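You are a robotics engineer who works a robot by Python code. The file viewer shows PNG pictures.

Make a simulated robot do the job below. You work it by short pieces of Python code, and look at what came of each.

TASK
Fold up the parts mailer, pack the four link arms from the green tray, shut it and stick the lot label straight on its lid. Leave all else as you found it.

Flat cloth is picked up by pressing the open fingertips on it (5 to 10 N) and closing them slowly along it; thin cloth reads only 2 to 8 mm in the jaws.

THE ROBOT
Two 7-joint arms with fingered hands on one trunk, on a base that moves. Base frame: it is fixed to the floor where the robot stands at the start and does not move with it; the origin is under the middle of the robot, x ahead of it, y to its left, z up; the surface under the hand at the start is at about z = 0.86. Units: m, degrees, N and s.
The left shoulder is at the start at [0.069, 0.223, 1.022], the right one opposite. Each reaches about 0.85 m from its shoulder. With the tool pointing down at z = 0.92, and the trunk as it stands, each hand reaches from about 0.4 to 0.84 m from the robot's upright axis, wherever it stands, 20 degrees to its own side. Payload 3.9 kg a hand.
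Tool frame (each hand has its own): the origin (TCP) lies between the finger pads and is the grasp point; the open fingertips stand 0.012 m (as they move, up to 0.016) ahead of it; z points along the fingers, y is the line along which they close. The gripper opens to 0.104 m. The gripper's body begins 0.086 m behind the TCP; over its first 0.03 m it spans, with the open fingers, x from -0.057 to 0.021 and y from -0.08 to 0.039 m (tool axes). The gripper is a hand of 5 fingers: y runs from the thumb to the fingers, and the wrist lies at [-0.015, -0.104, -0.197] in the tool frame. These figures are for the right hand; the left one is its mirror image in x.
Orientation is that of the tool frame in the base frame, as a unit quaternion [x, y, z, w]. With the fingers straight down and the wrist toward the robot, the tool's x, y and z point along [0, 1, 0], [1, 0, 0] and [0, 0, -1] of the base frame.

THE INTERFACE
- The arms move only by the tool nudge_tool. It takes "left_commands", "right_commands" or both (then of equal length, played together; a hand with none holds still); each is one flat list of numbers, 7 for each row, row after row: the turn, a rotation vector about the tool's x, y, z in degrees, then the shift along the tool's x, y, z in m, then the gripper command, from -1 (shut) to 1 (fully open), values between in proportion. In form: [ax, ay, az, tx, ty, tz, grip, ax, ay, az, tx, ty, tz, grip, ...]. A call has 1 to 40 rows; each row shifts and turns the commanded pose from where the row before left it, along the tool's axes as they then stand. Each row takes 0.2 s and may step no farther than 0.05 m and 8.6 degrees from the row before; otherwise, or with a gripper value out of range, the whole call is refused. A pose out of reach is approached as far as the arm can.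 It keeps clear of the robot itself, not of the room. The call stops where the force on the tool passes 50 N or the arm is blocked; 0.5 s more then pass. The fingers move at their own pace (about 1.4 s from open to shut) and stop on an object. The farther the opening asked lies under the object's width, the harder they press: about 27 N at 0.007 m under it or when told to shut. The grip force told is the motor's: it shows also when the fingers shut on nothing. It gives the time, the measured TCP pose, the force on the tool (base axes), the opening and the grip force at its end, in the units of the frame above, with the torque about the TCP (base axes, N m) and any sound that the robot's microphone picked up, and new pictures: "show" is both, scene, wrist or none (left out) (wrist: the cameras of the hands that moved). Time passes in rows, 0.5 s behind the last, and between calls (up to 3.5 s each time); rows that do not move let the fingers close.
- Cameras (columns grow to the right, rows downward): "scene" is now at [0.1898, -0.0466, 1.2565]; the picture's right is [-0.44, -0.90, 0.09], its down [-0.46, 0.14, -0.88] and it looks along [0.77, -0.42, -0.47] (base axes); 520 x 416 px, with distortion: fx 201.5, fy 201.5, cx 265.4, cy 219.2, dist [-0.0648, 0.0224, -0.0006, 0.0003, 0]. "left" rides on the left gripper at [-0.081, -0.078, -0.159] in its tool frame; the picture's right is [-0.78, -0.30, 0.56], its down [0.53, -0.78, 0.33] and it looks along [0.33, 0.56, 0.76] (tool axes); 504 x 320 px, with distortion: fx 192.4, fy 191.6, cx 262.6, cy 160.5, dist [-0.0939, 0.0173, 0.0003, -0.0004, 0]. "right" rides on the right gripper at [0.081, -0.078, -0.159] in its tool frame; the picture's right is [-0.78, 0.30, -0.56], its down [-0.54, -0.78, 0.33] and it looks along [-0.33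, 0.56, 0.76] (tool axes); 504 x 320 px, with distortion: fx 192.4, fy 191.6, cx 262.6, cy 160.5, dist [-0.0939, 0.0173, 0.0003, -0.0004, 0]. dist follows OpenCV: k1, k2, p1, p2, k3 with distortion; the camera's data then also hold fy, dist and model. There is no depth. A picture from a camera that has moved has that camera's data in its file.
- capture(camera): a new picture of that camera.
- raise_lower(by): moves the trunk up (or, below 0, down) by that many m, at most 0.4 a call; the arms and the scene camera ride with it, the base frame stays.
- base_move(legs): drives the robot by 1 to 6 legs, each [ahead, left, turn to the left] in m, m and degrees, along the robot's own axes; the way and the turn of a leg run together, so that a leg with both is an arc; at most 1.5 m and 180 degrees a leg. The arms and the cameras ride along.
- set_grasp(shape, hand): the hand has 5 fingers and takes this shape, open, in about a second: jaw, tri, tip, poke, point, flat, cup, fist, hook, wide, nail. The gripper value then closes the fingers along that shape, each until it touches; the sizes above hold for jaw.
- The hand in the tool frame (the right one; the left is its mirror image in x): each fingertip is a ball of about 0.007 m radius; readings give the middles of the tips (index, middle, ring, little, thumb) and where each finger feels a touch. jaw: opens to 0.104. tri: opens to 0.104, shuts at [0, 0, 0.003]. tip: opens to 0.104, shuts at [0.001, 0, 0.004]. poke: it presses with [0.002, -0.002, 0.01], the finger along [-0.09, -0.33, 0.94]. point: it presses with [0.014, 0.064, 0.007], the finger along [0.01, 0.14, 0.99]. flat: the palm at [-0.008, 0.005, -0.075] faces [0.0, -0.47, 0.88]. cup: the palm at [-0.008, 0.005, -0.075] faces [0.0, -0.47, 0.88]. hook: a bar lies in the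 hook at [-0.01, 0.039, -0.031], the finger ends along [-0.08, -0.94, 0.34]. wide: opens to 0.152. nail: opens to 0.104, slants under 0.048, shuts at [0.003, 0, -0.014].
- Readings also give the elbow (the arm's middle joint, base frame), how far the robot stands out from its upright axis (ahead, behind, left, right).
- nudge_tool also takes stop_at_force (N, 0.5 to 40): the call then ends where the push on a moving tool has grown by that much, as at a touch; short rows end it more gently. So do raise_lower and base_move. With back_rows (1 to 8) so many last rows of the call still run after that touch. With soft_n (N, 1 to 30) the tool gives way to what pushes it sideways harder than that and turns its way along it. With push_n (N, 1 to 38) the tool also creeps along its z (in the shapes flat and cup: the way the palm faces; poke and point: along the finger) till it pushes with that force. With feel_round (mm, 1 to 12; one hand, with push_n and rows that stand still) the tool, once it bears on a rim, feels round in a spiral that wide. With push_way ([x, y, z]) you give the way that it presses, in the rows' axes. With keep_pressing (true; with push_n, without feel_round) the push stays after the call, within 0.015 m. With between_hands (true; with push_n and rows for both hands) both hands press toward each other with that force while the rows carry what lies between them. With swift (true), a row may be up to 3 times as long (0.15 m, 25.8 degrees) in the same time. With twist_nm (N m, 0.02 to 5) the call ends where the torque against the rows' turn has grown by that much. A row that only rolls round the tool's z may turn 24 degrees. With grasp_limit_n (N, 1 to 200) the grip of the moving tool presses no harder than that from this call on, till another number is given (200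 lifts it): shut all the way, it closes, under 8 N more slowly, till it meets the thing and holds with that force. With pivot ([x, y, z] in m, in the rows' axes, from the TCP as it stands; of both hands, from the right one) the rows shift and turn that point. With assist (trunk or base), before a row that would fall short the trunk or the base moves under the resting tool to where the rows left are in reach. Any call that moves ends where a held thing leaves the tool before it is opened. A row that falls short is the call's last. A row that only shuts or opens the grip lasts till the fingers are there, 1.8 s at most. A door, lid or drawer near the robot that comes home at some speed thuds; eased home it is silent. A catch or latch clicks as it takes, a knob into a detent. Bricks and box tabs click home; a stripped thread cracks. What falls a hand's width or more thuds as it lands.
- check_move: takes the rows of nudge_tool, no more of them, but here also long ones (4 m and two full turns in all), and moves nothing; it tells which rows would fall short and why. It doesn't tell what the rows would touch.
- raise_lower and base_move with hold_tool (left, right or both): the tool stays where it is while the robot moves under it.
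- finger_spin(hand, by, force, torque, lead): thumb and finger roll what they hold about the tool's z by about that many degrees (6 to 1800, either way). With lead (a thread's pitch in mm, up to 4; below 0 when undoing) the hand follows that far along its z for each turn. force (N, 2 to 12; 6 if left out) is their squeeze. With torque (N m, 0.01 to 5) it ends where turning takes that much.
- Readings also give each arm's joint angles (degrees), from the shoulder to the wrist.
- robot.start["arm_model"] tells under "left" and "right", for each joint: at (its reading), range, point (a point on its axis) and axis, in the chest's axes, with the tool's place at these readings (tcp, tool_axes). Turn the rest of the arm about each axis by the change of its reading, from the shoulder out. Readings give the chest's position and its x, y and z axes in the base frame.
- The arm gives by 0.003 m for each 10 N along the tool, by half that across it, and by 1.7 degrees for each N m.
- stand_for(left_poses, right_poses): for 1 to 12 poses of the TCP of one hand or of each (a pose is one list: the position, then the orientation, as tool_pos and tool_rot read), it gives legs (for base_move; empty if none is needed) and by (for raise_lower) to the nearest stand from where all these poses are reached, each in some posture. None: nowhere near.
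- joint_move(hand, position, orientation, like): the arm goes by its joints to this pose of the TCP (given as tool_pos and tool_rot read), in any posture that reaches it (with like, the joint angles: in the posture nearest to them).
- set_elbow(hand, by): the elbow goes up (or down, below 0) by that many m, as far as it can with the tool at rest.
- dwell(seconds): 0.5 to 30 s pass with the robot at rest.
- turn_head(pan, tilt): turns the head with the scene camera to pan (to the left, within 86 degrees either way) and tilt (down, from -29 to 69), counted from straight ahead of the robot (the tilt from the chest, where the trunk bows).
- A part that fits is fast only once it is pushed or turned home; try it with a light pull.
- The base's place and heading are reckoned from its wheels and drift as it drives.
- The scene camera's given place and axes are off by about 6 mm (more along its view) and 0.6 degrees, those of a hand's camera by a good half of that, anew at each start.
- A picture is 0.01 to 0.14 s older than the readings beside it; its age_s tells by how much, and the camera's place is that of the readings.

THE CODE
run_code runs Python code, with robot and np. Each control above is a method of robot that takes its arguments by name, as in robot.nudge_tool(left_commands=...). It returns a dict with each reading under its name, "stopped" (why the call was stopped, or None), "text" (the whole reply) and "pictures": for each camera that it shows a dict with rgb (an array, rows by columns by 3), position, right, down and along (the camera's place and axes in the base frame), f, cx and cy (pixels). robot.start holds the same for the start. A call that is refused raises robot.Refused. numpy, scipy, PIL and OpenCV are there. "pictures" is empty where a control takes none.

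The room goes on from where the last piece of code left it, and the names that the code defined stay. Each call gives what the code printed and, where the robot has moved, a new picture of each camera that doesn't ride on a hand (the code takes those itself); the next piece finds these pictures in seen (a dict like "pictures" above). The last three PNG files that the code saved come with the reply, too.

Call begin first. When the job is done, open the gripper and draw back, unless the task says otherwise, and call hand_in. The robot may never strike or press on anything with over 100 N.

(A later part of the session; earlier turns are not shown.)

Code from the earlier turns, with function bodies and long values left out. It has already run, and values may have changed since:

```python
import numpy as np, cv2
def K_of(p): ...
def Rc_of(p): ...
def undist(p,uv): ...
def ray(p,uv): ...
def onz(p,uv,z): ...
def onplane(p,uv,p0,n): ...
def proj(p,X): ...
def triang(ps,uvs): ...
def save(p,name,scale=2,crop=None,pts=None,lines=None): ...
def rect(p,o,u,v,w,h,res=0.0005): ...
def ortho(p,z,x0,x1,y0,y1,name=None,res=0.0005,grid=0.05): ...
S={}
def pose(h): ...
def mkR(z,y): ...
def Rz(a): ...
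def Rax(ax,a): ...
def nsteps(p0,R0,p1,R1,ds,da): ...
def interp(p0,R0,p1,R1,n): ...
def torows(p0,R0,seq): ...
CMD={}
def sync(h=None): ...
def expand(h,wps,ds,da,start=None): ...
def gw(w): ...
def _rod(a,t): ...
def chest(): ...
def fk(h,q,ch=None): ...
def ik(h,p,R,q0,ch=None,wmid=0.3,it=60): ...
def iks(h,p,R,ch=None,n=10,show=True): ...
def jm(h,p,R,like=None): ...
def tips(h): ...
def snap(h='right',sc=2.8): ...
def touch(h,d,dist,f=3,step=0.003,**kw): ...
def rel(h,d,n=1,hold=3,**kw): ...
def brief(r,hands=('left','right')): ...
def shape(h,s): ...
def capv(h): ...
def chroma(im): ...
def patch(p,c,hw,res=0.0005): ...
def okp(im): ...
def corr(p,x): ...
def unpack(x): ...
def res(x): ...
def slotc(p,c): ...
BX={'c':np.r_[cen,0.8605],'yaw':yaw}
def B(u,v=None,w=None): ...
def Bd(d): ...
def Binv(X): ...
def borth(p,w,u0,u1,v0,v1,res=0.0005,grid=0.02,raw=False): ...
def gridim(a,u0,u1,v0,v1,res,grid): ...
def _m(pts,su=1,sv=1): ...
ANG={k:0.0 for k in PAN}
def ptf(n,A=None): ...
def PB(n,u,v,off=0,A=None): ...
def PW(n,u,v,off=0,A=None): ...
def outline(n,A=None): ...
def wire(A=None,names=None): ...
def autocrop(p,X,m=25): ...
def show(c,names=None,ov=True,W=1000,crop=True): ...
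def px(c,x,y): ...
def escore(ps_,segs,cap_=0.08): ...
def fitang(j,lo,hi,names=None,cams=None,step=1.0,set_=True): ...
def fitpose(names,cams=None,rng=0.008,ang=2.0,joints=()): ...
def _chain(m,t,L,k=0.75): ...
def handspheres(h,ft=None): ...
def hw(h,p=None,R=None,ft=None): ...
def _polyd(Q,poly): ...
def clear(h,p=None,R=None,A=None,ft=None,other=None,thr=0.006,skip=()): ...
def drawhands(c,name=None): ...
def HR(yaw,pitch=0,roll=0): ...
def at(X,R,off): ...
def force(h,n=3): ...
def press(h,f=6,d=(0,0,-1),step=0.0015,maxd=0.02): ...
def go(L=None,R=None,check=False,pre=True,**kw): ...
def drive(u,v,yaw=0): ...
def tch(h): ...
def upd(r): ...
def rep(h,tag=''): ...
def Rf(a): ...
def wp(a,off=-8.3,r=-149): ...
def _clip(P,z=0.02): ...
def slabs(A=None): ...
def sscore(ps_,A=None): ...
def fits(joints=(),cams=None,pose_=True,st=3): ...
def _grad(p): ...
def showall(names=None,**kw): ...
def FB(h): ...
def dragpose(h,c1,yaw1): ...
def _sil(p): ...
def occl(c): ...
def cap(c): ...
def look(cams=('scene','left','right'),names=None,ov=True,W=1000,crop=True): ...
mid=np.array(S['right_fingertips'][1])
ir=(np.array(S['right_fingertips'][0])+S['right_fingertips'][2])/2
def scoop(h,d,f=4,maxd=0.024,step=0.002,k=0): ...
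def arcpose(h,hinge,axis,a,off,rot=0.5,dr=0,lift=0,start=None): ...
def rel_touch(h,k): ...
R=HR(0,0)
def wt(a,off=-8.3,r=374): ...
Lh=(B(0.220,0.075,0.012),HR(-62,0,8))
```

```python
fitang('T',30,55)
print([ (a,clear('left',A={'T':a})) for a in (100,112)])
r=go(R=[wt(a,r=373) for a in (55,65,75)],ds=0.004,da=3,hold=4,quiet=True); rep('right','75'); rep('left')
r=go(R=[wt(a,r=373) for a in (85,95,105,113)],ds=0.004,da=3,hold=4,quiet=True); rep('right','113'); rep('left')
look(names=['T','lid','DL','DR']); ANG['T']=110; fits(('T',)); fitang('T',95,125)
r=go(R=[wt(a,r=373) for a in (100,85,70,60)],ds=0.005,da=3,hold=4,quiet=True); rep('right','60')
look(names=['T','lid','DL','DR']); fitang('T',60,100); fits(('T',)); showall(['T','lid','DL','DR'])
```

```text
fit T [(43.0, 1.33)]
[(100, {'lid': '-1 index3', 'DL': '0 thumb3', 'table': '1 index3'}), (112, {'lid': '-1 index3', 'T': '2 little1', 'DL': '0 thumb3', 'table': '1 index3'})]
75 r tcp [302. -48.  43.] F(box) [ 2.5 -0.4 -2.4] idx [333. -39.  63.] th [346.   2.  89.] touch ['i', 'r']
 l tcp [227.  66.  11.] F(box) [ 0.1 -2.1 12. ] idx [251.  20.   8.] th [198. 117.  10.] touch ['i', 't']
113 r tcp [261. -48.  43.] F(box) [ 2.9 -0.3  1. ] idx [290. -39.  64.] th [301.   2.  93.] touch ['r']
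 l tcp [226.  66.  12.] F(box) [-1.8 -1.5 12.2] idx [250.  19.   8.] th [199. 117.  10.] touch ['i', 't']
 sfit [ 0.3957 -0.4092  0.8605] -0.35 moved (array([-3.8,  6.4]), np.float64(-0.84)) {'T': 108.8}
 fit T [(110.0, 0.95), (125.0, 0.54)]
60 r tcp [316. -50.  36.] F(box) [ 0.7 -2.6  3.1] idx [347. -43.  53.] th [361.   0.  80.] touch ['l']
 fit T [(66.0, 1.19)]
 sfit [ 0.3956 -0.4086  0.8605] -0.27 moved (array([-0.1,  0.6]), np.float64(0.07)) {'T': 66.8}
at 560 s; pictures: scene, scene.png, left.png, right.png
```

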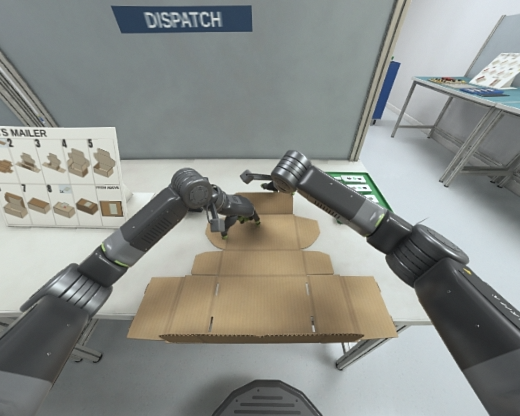

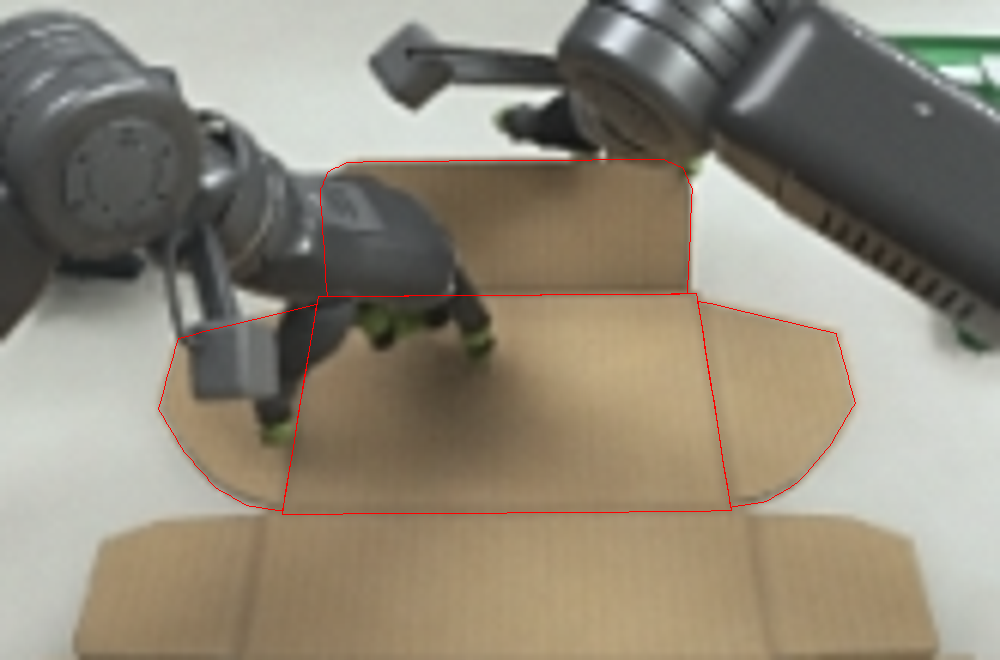

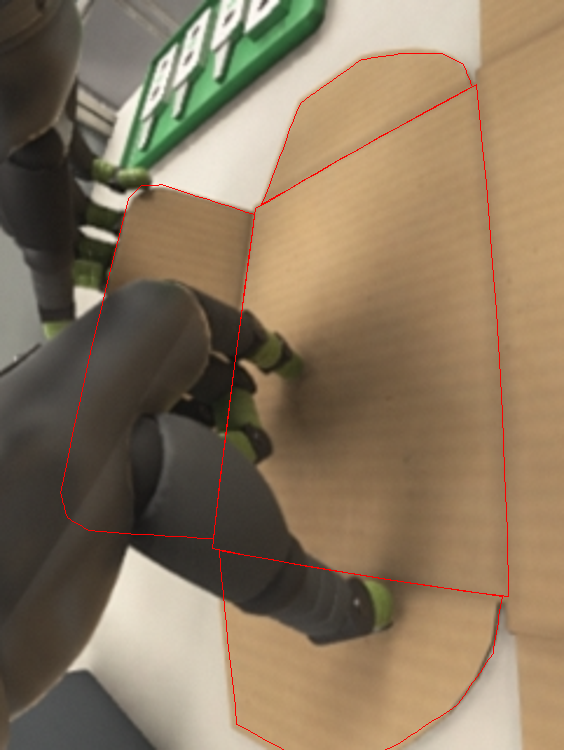

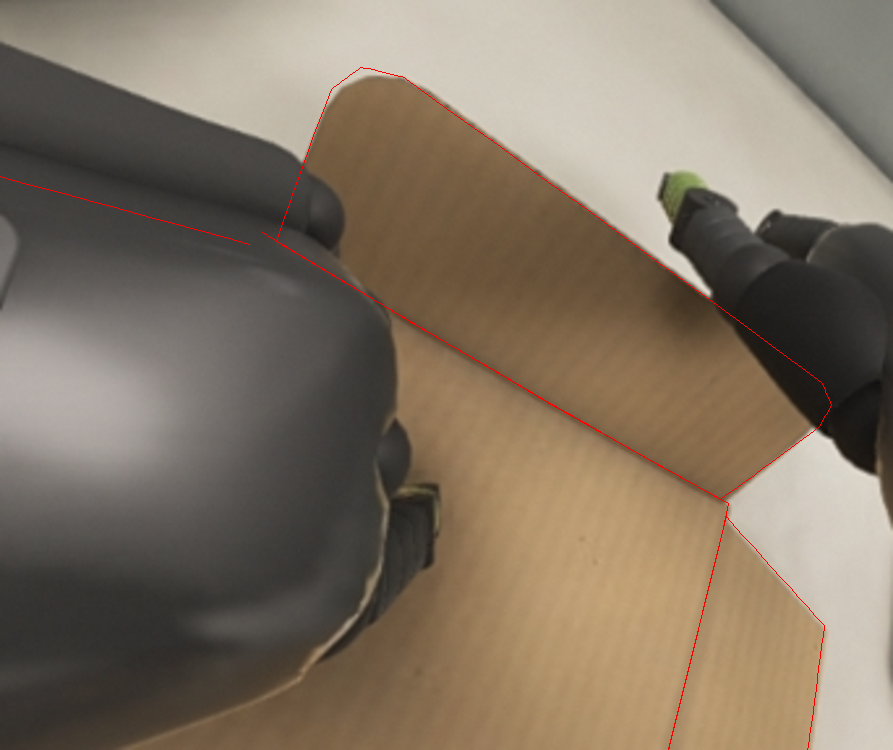

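```python
p,R=wt(76,r=374); r=go(R=(p,R),ds=0.004,hold=3,quiet=True); rep('right')
r=go(R=[(p+Bd([0,-0.014,0.003]),R)],ds=0.004,hold=3,quiet=True); rep('right')
r=go(R=[(p+Bd([0.035,-0.016,0.008]),R)],ds=0.005,hold=3,quiet=True); rep('right')
look(names=['T','lid','DL','DR']); fitang('T',60,100,step=0.5); showall(['T','lid','DL','DR'])
upd(robot.dwell(seconds=20)); look(names=['T','lid','DL','DR']); fitang('T',60,100,step=0.5)
```

```text
r tcp [301. -48.  43.] F(box) [-0.   0.  -0.2] idx [332. -41.  62.] th [345.   1.  90.] touch []
 r tcp [301. -62.  46.] F(box) [-0.  -0.  -0.1] idx [332. -55.  65.] th [346. -12.  92.] touch []
 r tcp [335. -64.  51.] F(box) [-0.2 -0.4 -0.1] idx [366. -57.  70.] th [379. -14.  98.] touch []
 fit T [(77.0, 1.56)]
 fit T [(76.5, 1.54), (68.0, 1.01)]
at 595 s; pictures: scene, scene.png, left.png, right.png
```

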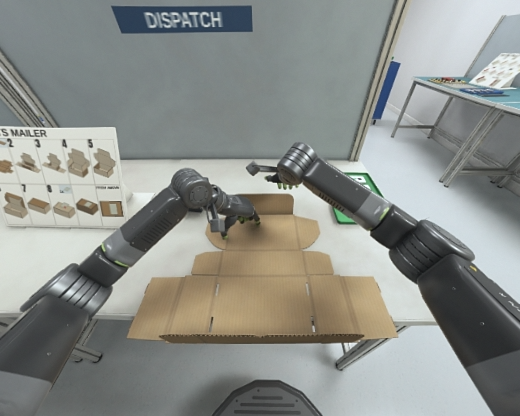

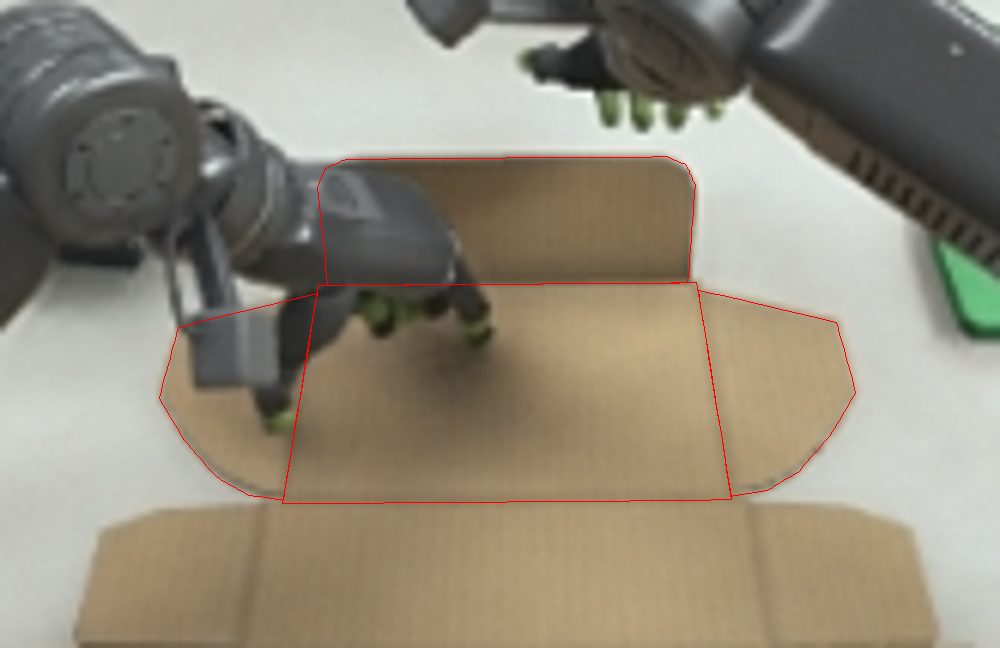

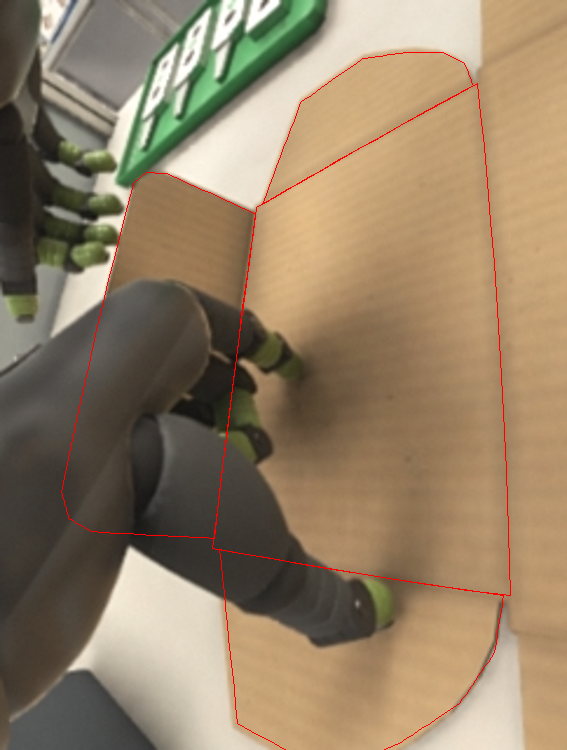

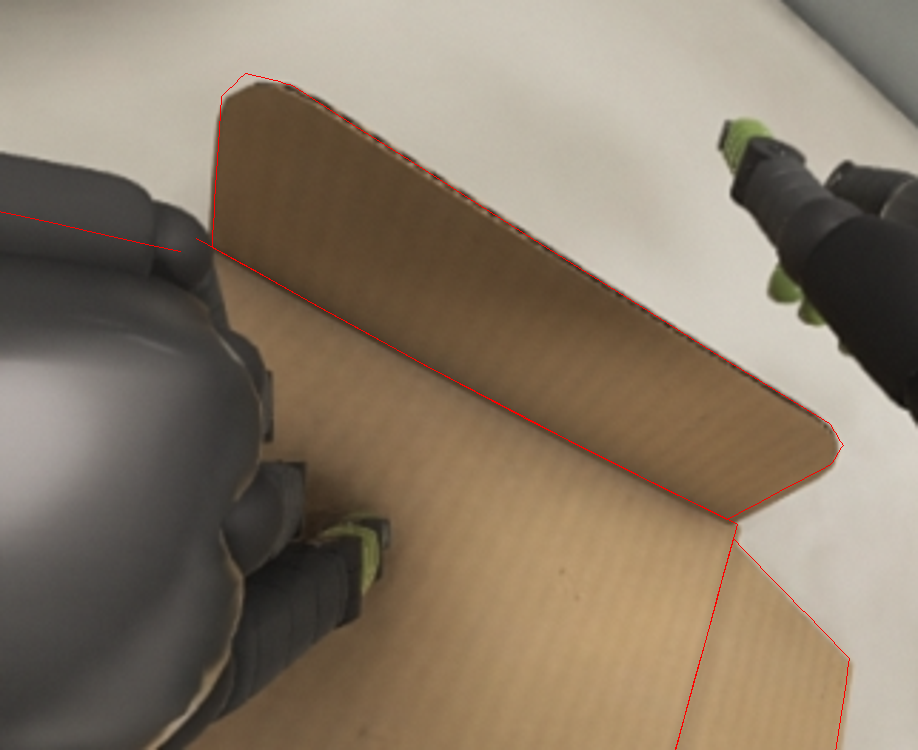

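```python
ANG['T']=76.5
r=go(L=(CMD['left'][0]+Bd([-0.005,0,0.05]),None),R=(CMD['right'][0]+Bd([0.0,-0.02,0.06]),None),ds=0.01,quiet=True,free=True)
r=go(L=(B(0.04,0.06,0.12),HR(-85,0,10)),R=(B(0.27,-0.20,0.15),HR(15,0,20)),quiet=True,free=True)
shape('right','tri'); r=go(R=(None,None,gw(0.045)),quiet=True); print(S['right_fingertips'])
look(); fits(('F','T')); showall()
def pframe(n,A=None):
    R,t=ptf(n,{**ANG,**(A or {})}); return Rz(BX['yaw']).as_matrix()@R   # columns: flat u, flat v, inside normal
def wk(K,tilt=30,uf=352,vf=-78,dr=0,A={}):
    A={'K':K,**A}; M=pframe('T',A); t=np.radians(tilt); z=np.cos(t)*M[:,1]-np.sin(t)*M[:,0]
    return (PW('T',uf,vf,0,A)+dr*pframe('lid',A)[:,0],mkR(z,-M[:,2]))
Lh=(B(0.02,0.03,0.012),HR(-85,0,12)); Lh2=(B(0.015,0.215,0.012),HR(-75))
q=np.array(S['right_joint angles'])
for K in (0,20,40,60,75,90,105,120,130):
    p_,R_=wk(K); q,e,mg,pts=ik('right',p_,R_,q)
    LL=Lh if K<=75 else Lh2
    print(K,np.round(q),'%.3f %.0f'%(e,mg),np.round(Binv(pts[3])*1000),clear('right',p_,R_,A={'K':K},other=LL,thr=0.01),clear('left',*LL,A={'K':K},other=(p_,R_),skip=('index3','thumb3')))
go(R=[wk(K) for K in range(0,131,10)],check=True)
```

```text
[[0.0091, 0.0301, 0.0044], [-0.0082, 0.0285, 0.0039], [-0.0249, -0.0071, -0.0555], [-0.036, -0.0086, -0.061], [-0.0001, -0.0302, 0.0028]]
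 sfit [ 0.3962 -0.4068  0.8605] -0.48 moved (array([0.6, 1.8]), np.float64(-0.21)) {'F': 84.3, 'T': 77.8}
0 [ 58.  25. -39.  71.  78. -55.  45.] 0.000 48 [ -42. -363.   83.] {} {}
20 [ 55.  32. -36.  92.  71. -45.  48.] 0.000 52 [ -68. -399.   79.] {} {}
40 [ 48.  38. -33. 110.  60. -35.  51.] 0.000 34 [-101. -429.   71.] {} {}
60 [ 37.  42. -26. 126.  46. -24.  51.] 0.000 18 [-146. -447.   51.] {} {}
75 [ 26.  43. -21. 136.  37. -14.  46.] 0.000 8 [-192. -453.   31.] {} {}
90 [ 12.  45. -19. 143.  28.   1.  38.] 0.000 1 [-249. -461.   21.] {} {}
105 [ -2.  48. -20. 144.  20.  22.  27.] 0.006 0 [-303. -472.   29.] {} {'KL': '4 little1'}
120 [ -9.  53. -27. 141.  12.  43.  12.] 0.000 3 [-327. -487.   48.] {} {'KL': '-2 ring1'}
130 [ -7.  56. -36. 136.   8.  56.   1.] 0.000 8 [-320. -496.   60.] {} {'KL': '-8 middle1'}
CHECK: right hand would fall short: row 27 (row 27: joint 4 at its end (1 is at the shoulder); short by 0.024 m and 5.0 degrees; another posture of the arm reaches the last pose; with assist the robot looks for a place from which the rows are in reach)
at 610 s; pictures: scene, scene.png, left.png, right.png
```

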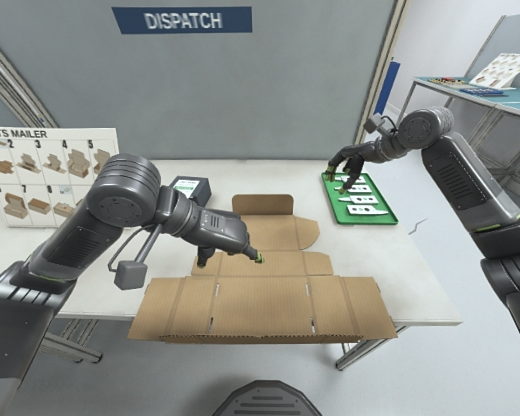

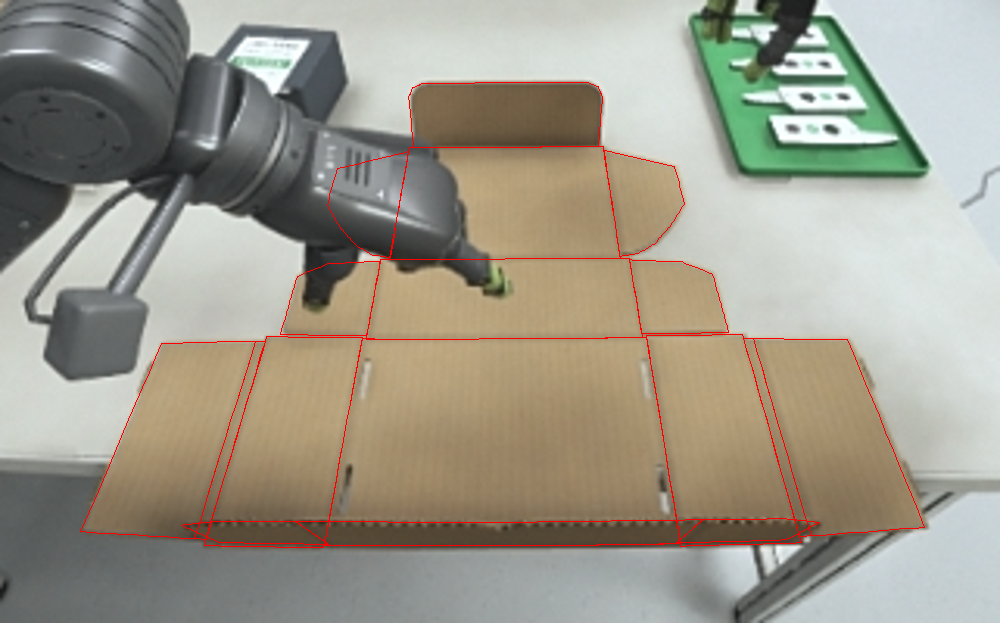

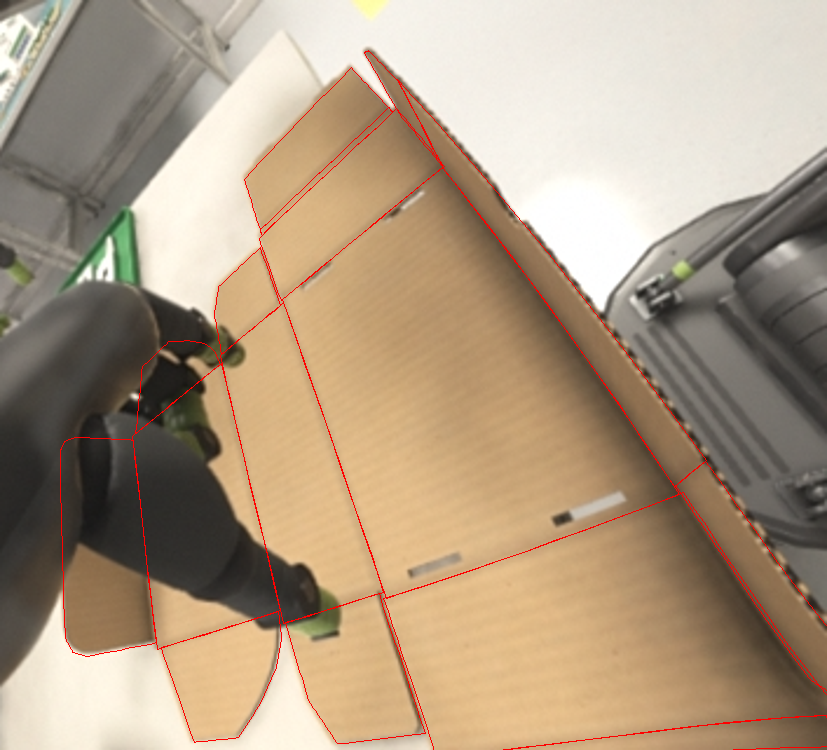

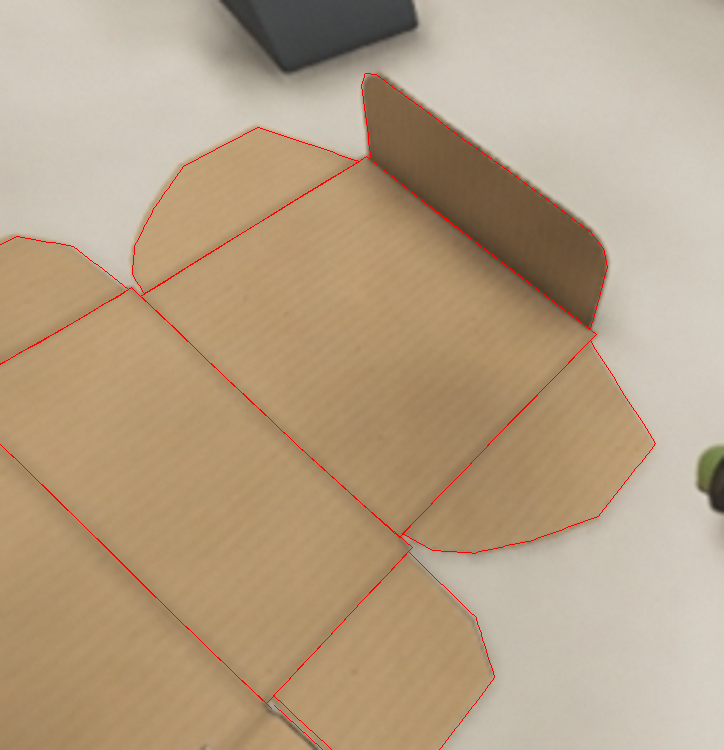

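```python
drive(-0.39,0)
r=go(L=(B(0.0,0.05,0.11),HR(-85,0,10)),R=(B(0.28,-0.17,0.13),HR(15,0,25)),quiet=True,free=True)
look(); fits(('F','T'))
go(R=[wk(K) for K in range(0,131,10)],check=True)
Lh=(B(0.025,0.03,0.012),HR(-85,0,12))
r=go(L=[(Lh[0]+[0,0,0.04],Lh[1])],free=True,ds=0.02,quiet=True)
r=go(L=[(Lh[0]+[0,0,-0.002],Lh[1])],ds=0.004,quiet=True,hold=3)
press('left',12); rep('left')
p_,R_=wk(0)
r=go(R=[(p_-R_.apply([0,0,0.06]),R_)],ds=0.015,quiet=True,free=True)
r=go(R=[(p_,R_)],ds=0.008,quiet=True,hold=2); rep('right')
look(); fits(('T',)); showall()
```

```text
drove None [0.0095, -0.4096, -1.3] [-0.3867 -0.0061 -0.0005]
 sfit [ 0.3969 -0.4068  0.8605] -0.59 moved (array([0.7, 0. ]), np.float64(-0.11)) {'F': 86.8, 'T': 78.8}
CHECK: every row is in reach
 l err [-0.0003 -0.001   0.0043] 0.1deg
 l err [-0.0001 -0.0014  0.0074] 0.6deg
 l err [-0.0003 -0.0013  0.0089] 0.8deg
 press left went 0.0060 F [-0.13 -1.75 14.1 ] p(box) [0.0247 0.0287 0.0129] [[-0.0026, 0.0569, 0.0099], None, None, None, [-0.0048, -0.0637, 0.008]]
 l tcp [25. 29. 13.] F(box) [-0.1 -1.8 14.1] idx [ 29. -23.   9.] th [19. 85. 12.] touch ['i', 't']
 r tcp [316. -78.  45.] F(box) [0.3 0.1 0. ] idx [346. -70.  44.] th [286. -75.  49.] touch []
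 sfit [ 0.3947 -0.4115  0.8605] -0.02 moved (array([-2.1, -4.8]), np.float64(0.58)) {'T': 76.4}
at 638 s; pictures: scene, scene.png, left.png, right.png
```

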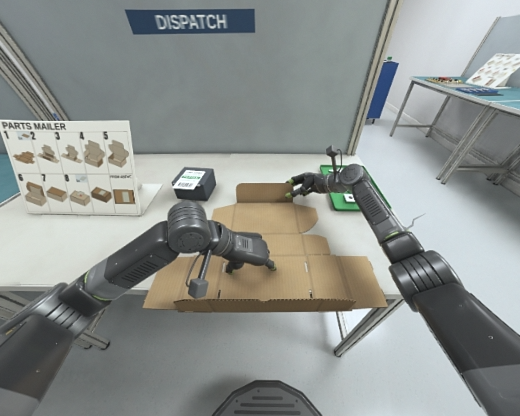

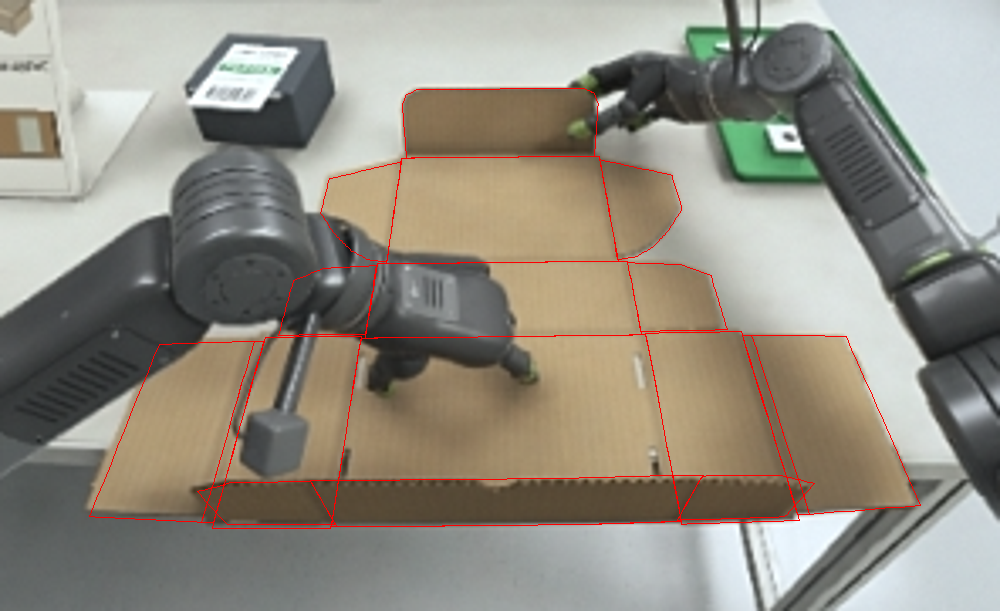

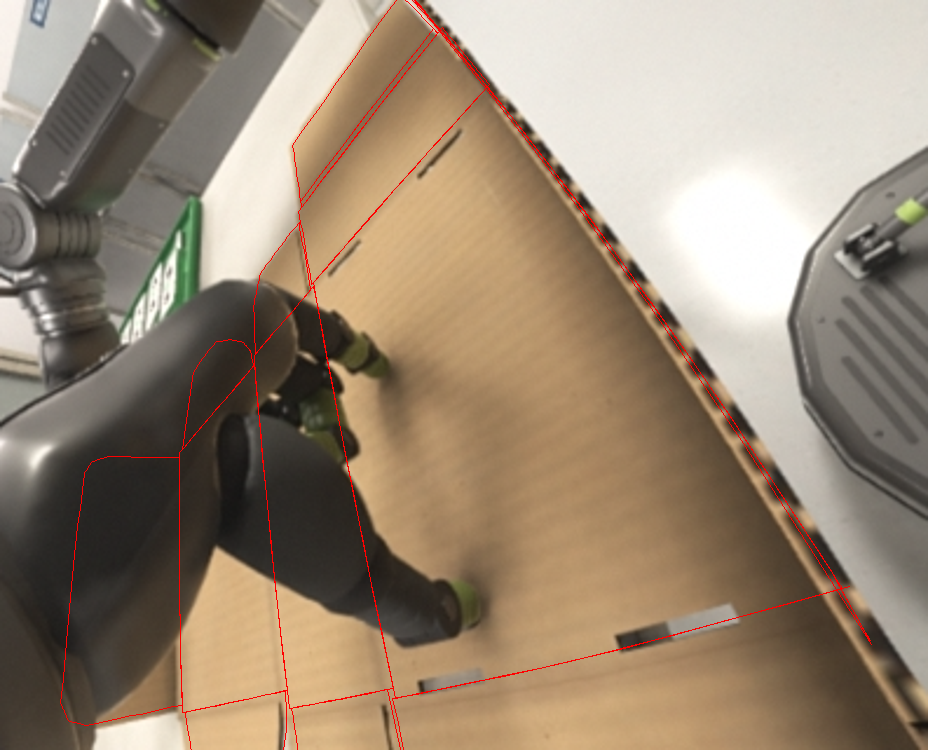

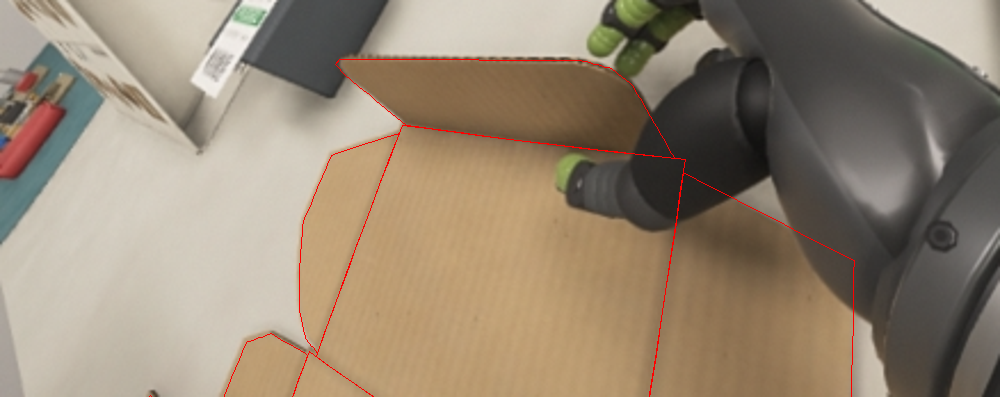

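```python
ANG['F']=85.5; ANG['T']=77
r=go(R=wk(0),ds=0.003,quiet=True)
r=go(R=(None,None,-1),hold=3,grasp_limit_n=12); rep('right'); print(S['right_fingertips'])
r=go(R=[wk(K) for K in (3,6,10,15,20)],ds=0.008,da=2,hold=4,quiet=True); rep('right','20'); rep('left'); print(S['right_torque'])
r=go(R=[wk(K) for K in (25,30,35,40,45)],ds=0.008,da=2,hold=4,quiet=True); rep('right','45'); rep('left'); print(S['right_torque'])
ANG['K']=45; look(); fits(('K','lid','T')); showall()
```

```text
r err [-0.0004  0.0004  0.0011] 0.2deg
t=643.9 stopped=None
 r p=[ 0.7122 -0.4892  0.9057] F=[ 0.09 -0.34  0.11] w=0.0000 gf=12.2 q=[ 68.  14. -33.  45.  80. -59.  29.]
  | left_touch: [[-0.0032, 0.0578, 0.0094], -, -, -, [-0.0046, -0.0628, 0.0082]]
  | right_touch: [[0.0075, 0.0014, 0.0039], [-0.0077, 0.0016, 0.0045], -, -, [0.0001, -0.0009, 0.0028]]
 r tcp [317. -78.  45.] F(box) [ 0.1 -0.3  0.1] idx [326. -70.  48.] th [311. -75.  45.] touch ['i', 'm', 't']
[[0.008, 0.0073, 0.0041], [-0.0083, 0.0069, 0.0041], [-0.0251, -0.0074, -0.0617], [-0.0358, -0.0077, -0.0676], [-0.0002, -0.0059, 0.0028]]
20 r tcp [288. -79. 124.] F(box) [-0.5  0.9 -1.5] idx [294. -71. 129.] th [281. -76. 121.] touch ['i', 'm', 't']
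 l tcp [27. 34. 10.] F(box) [-0.7 -2.6 11.5] idx [ 30. -26.   8.] th [22. 90.  9.] touch ['i', 't']
[0.01, 0.05, 0.0]
45 r tcp [217. -77. 203.] F(box) [ 0.1  1.8 -1.9] idx [219. -70. 211.] th [212. -75. 198.] touch ['i', 'm', 't']
 l tcp [27. 33. 13.] F(box) [-0.1 -2.7 13.7] idx [ 31. -19.   9.] th [23. 90. 11.] touch ['i', 't']
[-0.04, -0.02, 0.02]
 sfit [ 0.3958 -0.4078  0.8605] -0.52 moved (array([1.1, 3.7]), np.float64(-0.5)) {'K': 36.0, 'lid': 12.8, 'T': 70.4}
at 655 s; pictures: scene, scene.png, left.png, right.png
```

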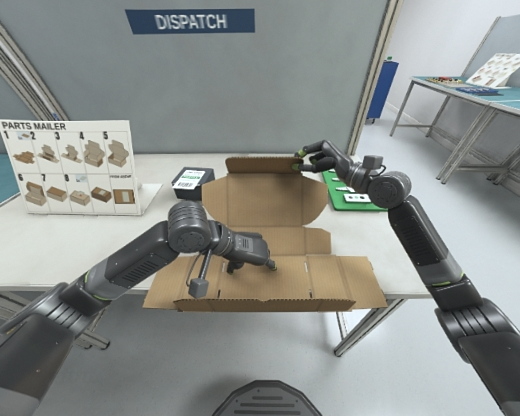

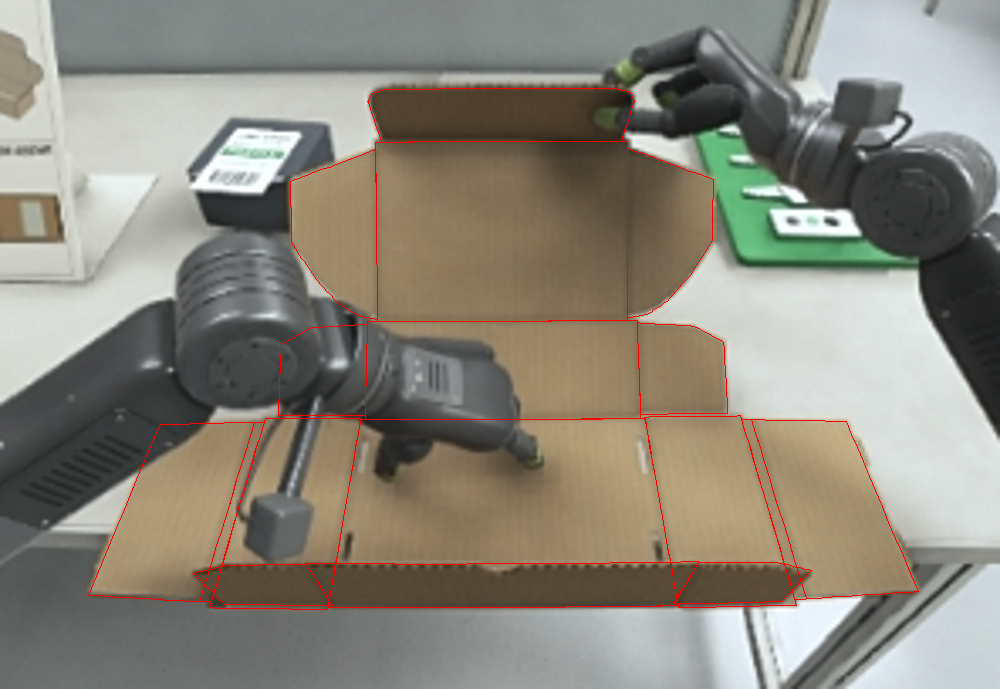

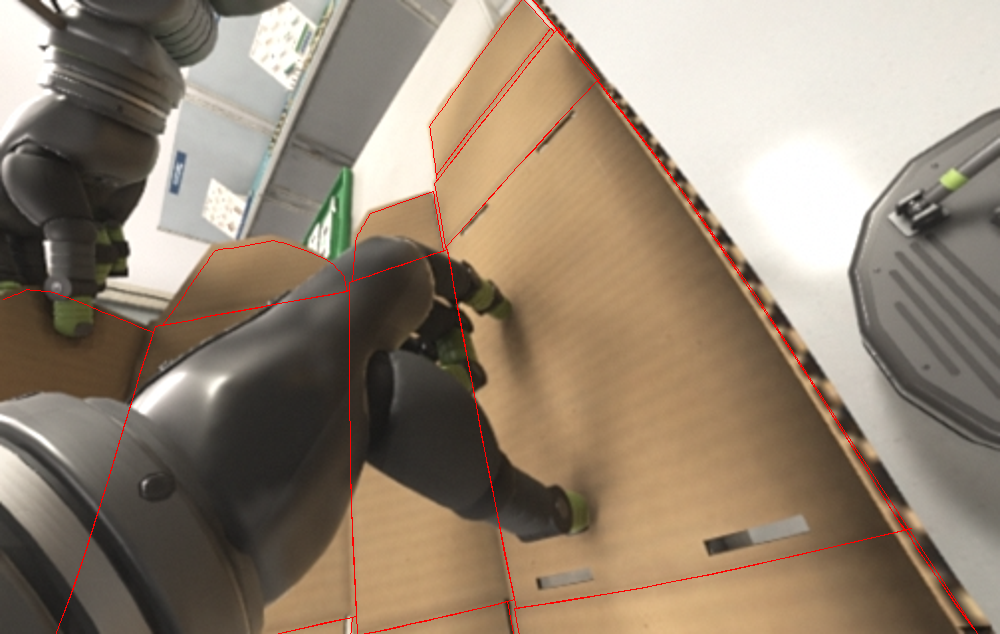

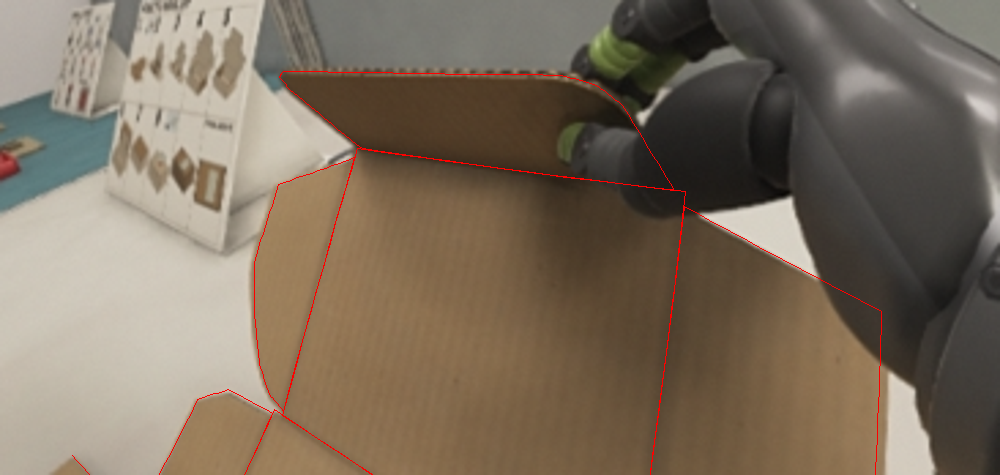

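```python
Tfit=dict(ANG); ANG['lid']=0; ANG['T']=77; ANG['K']=45
p0,R0_=CMD['right']; print((Binv(p0)-Binv(wk(45)[0]))*1000)
offk=Binv(p0)-Binv(wk(45)[0])
def wk2(K,dr=0.0,lag=0):
    p_,R_=wk(K,dr=dr); o=Rax([0,-1,0],K-45).apply(offk)
    return (p_+Bd(o),Rax(Bd([0,-1,0]),-lag)*R_)
r=go(R=[wk2(48,0.001,2),wk2(52,0.002,4),wk2(56,0.003,6),wk2(60,0.003,6)],ds=0.006,da=2,hold=4,quiet=True); rep('right','60'); rep('left'); print(S['right_torque'])
ANG.update(K=53,lid=10,T=66); look(); fits(('K','lid','T')); A1=dict(ANG); ANG['lid']=0; ANG['T']=77
print(clear('left',A={'K':75,'lid':8},skip=('index3','thumb3'),thr=0.012))
ANG.update(A1); showall()
```

```text
[-0.3522 -1.8293  0.    ]
60 r tcp [160. -79. 234.] F(box) [ 0.8  1.7 -0.8] idx [161. -72. 243.] th [156. -77. 229.] touch ['i', 'm', 't']
 l tcp [26. 30. 13.] F(box) [ 0.2 -3.1 13.2] idx [ 30. -22.  10.] th [21. 86. 11.] touch ['i', 't']
[0.0, 0.0, 0.0]
 sfit [ 0.3957 -0.4084  0.8605] -0.6 moved (array([-0.1, -0.6]), np.float64(-0.08)) {'K': 53.2, 'lid': 10.9, 'T': 68.1}
{}
at 663 s; pictures: scene, scene.png, left.png, right.png
```

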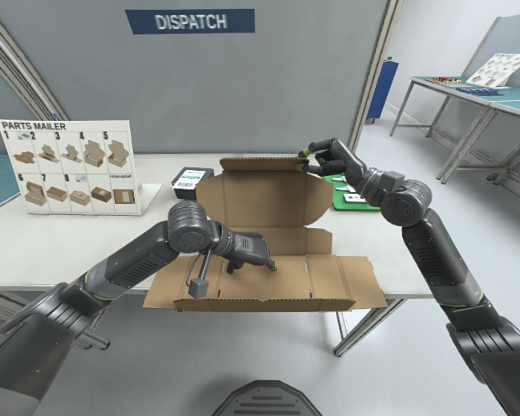

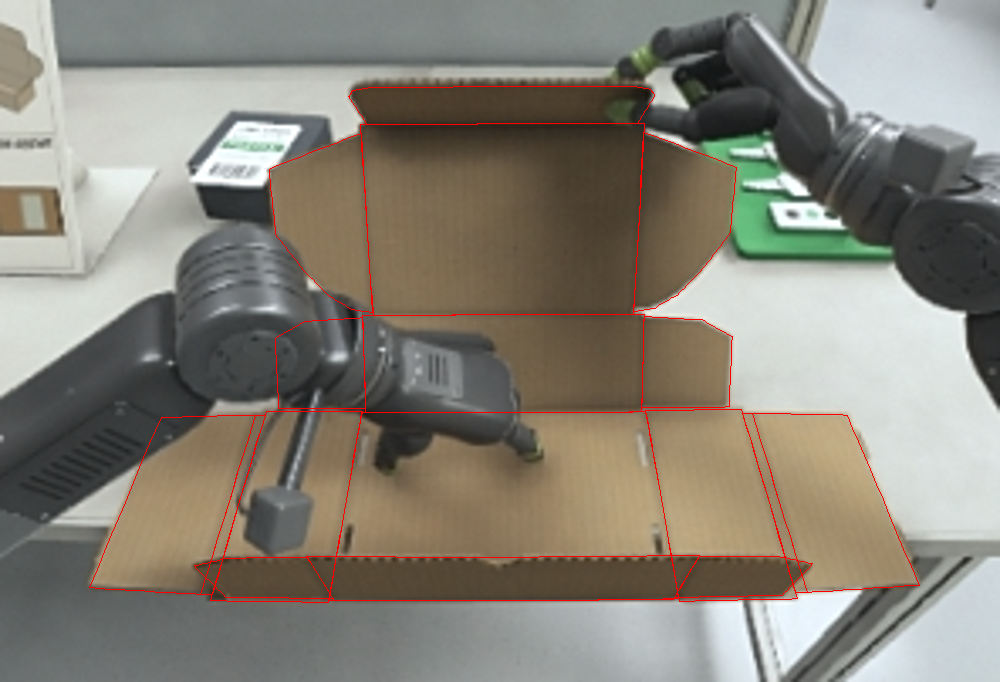

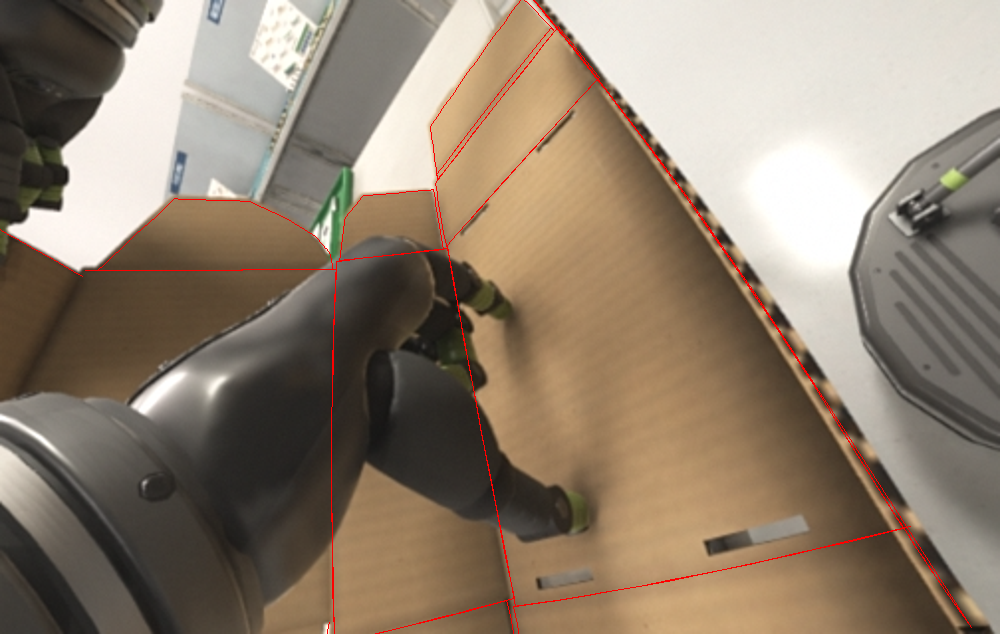

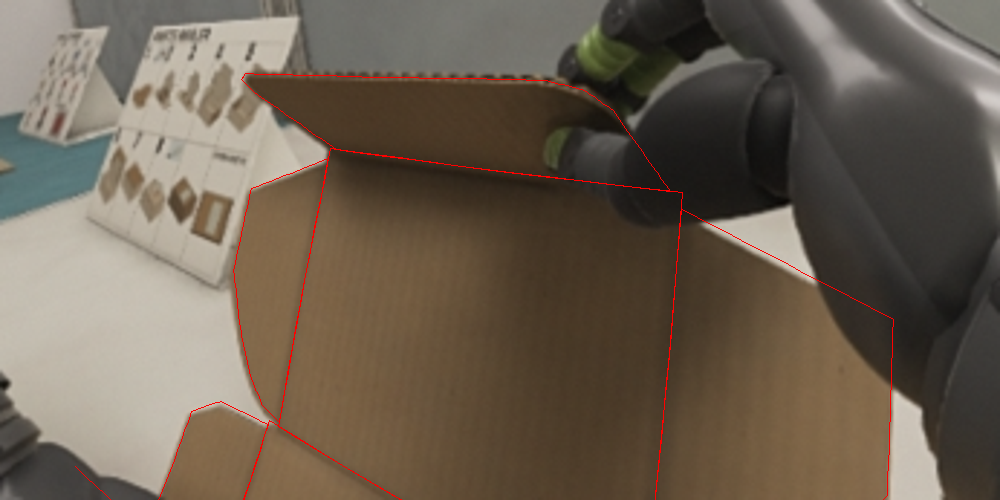

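```python
ANG['lid']=0; ANG['T']=77
r=go(R=[wk2(K,0.003,6) for K in (65,70,75,80,85)],ds=0.008,da=2,hold=4,quiet=True); rep('right','85'); rep('left')
ANG.update(K=78,lid=10,T=66); look(); fits(('K','lid','T')); ANG['lid']=0; ANG['T']=77
r=go(R=[wk2(K,d,l) for K,d,l in ((80,.003,5),(70,.002,3),(60,.001,1),(52,0,0))],ds=0.008,da=2,hold=4,quiet=True); rep('right','52')
r=go(R=(None,None,gw(0.05)),hold=4,quiet=True); rep('right')
ANG.update(K=52,lid=0,T=77); look(); fits(('K','lid','T')); showall()
```

```text
85 r tcp [ 54. -79. 250.] F(box) [ 1.1  3.7 -1.7] idx [ 51. -71. 258.] th [ 52. -76. 243.] touch ['i', 'm', 't']
 l tcp [25. 31. 13.] F(box) [ 0.8 -2.7 13.4] idx [ 30. -21.  10.] th [20. 87. 11.] touch ['i', 't']
 sfit [ 0.396  -0.4103  0.8605] -0.44 moved (array([ 0.3, -1.9]), np.float64(0.15)) {'K': 77.8, 'lid': 11.7, 'T': 66.7}
52 r tcp [190. -79. 219.] F(box) [0.1 2.3 0.3] idx [191. -72. 228.] th [186. -76. 214.] touch ['i', 'm', 't']
 r tcp [190. -80. 218.] F(box) [ 0.   0.6 -0. ] idx [211. -72. 242.] th [165. -77. 196.] touch []
 sfit [ 0.3943 -0.4094  0.8605] -0.7 moved (array([-1.7,  0.9]), np.float64(-0.26)) {'K': 50.4, 'lid': 1.1, 'T': 76.4}
at 684 s; pictures: scene, scene.png, left.png, right.png
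```

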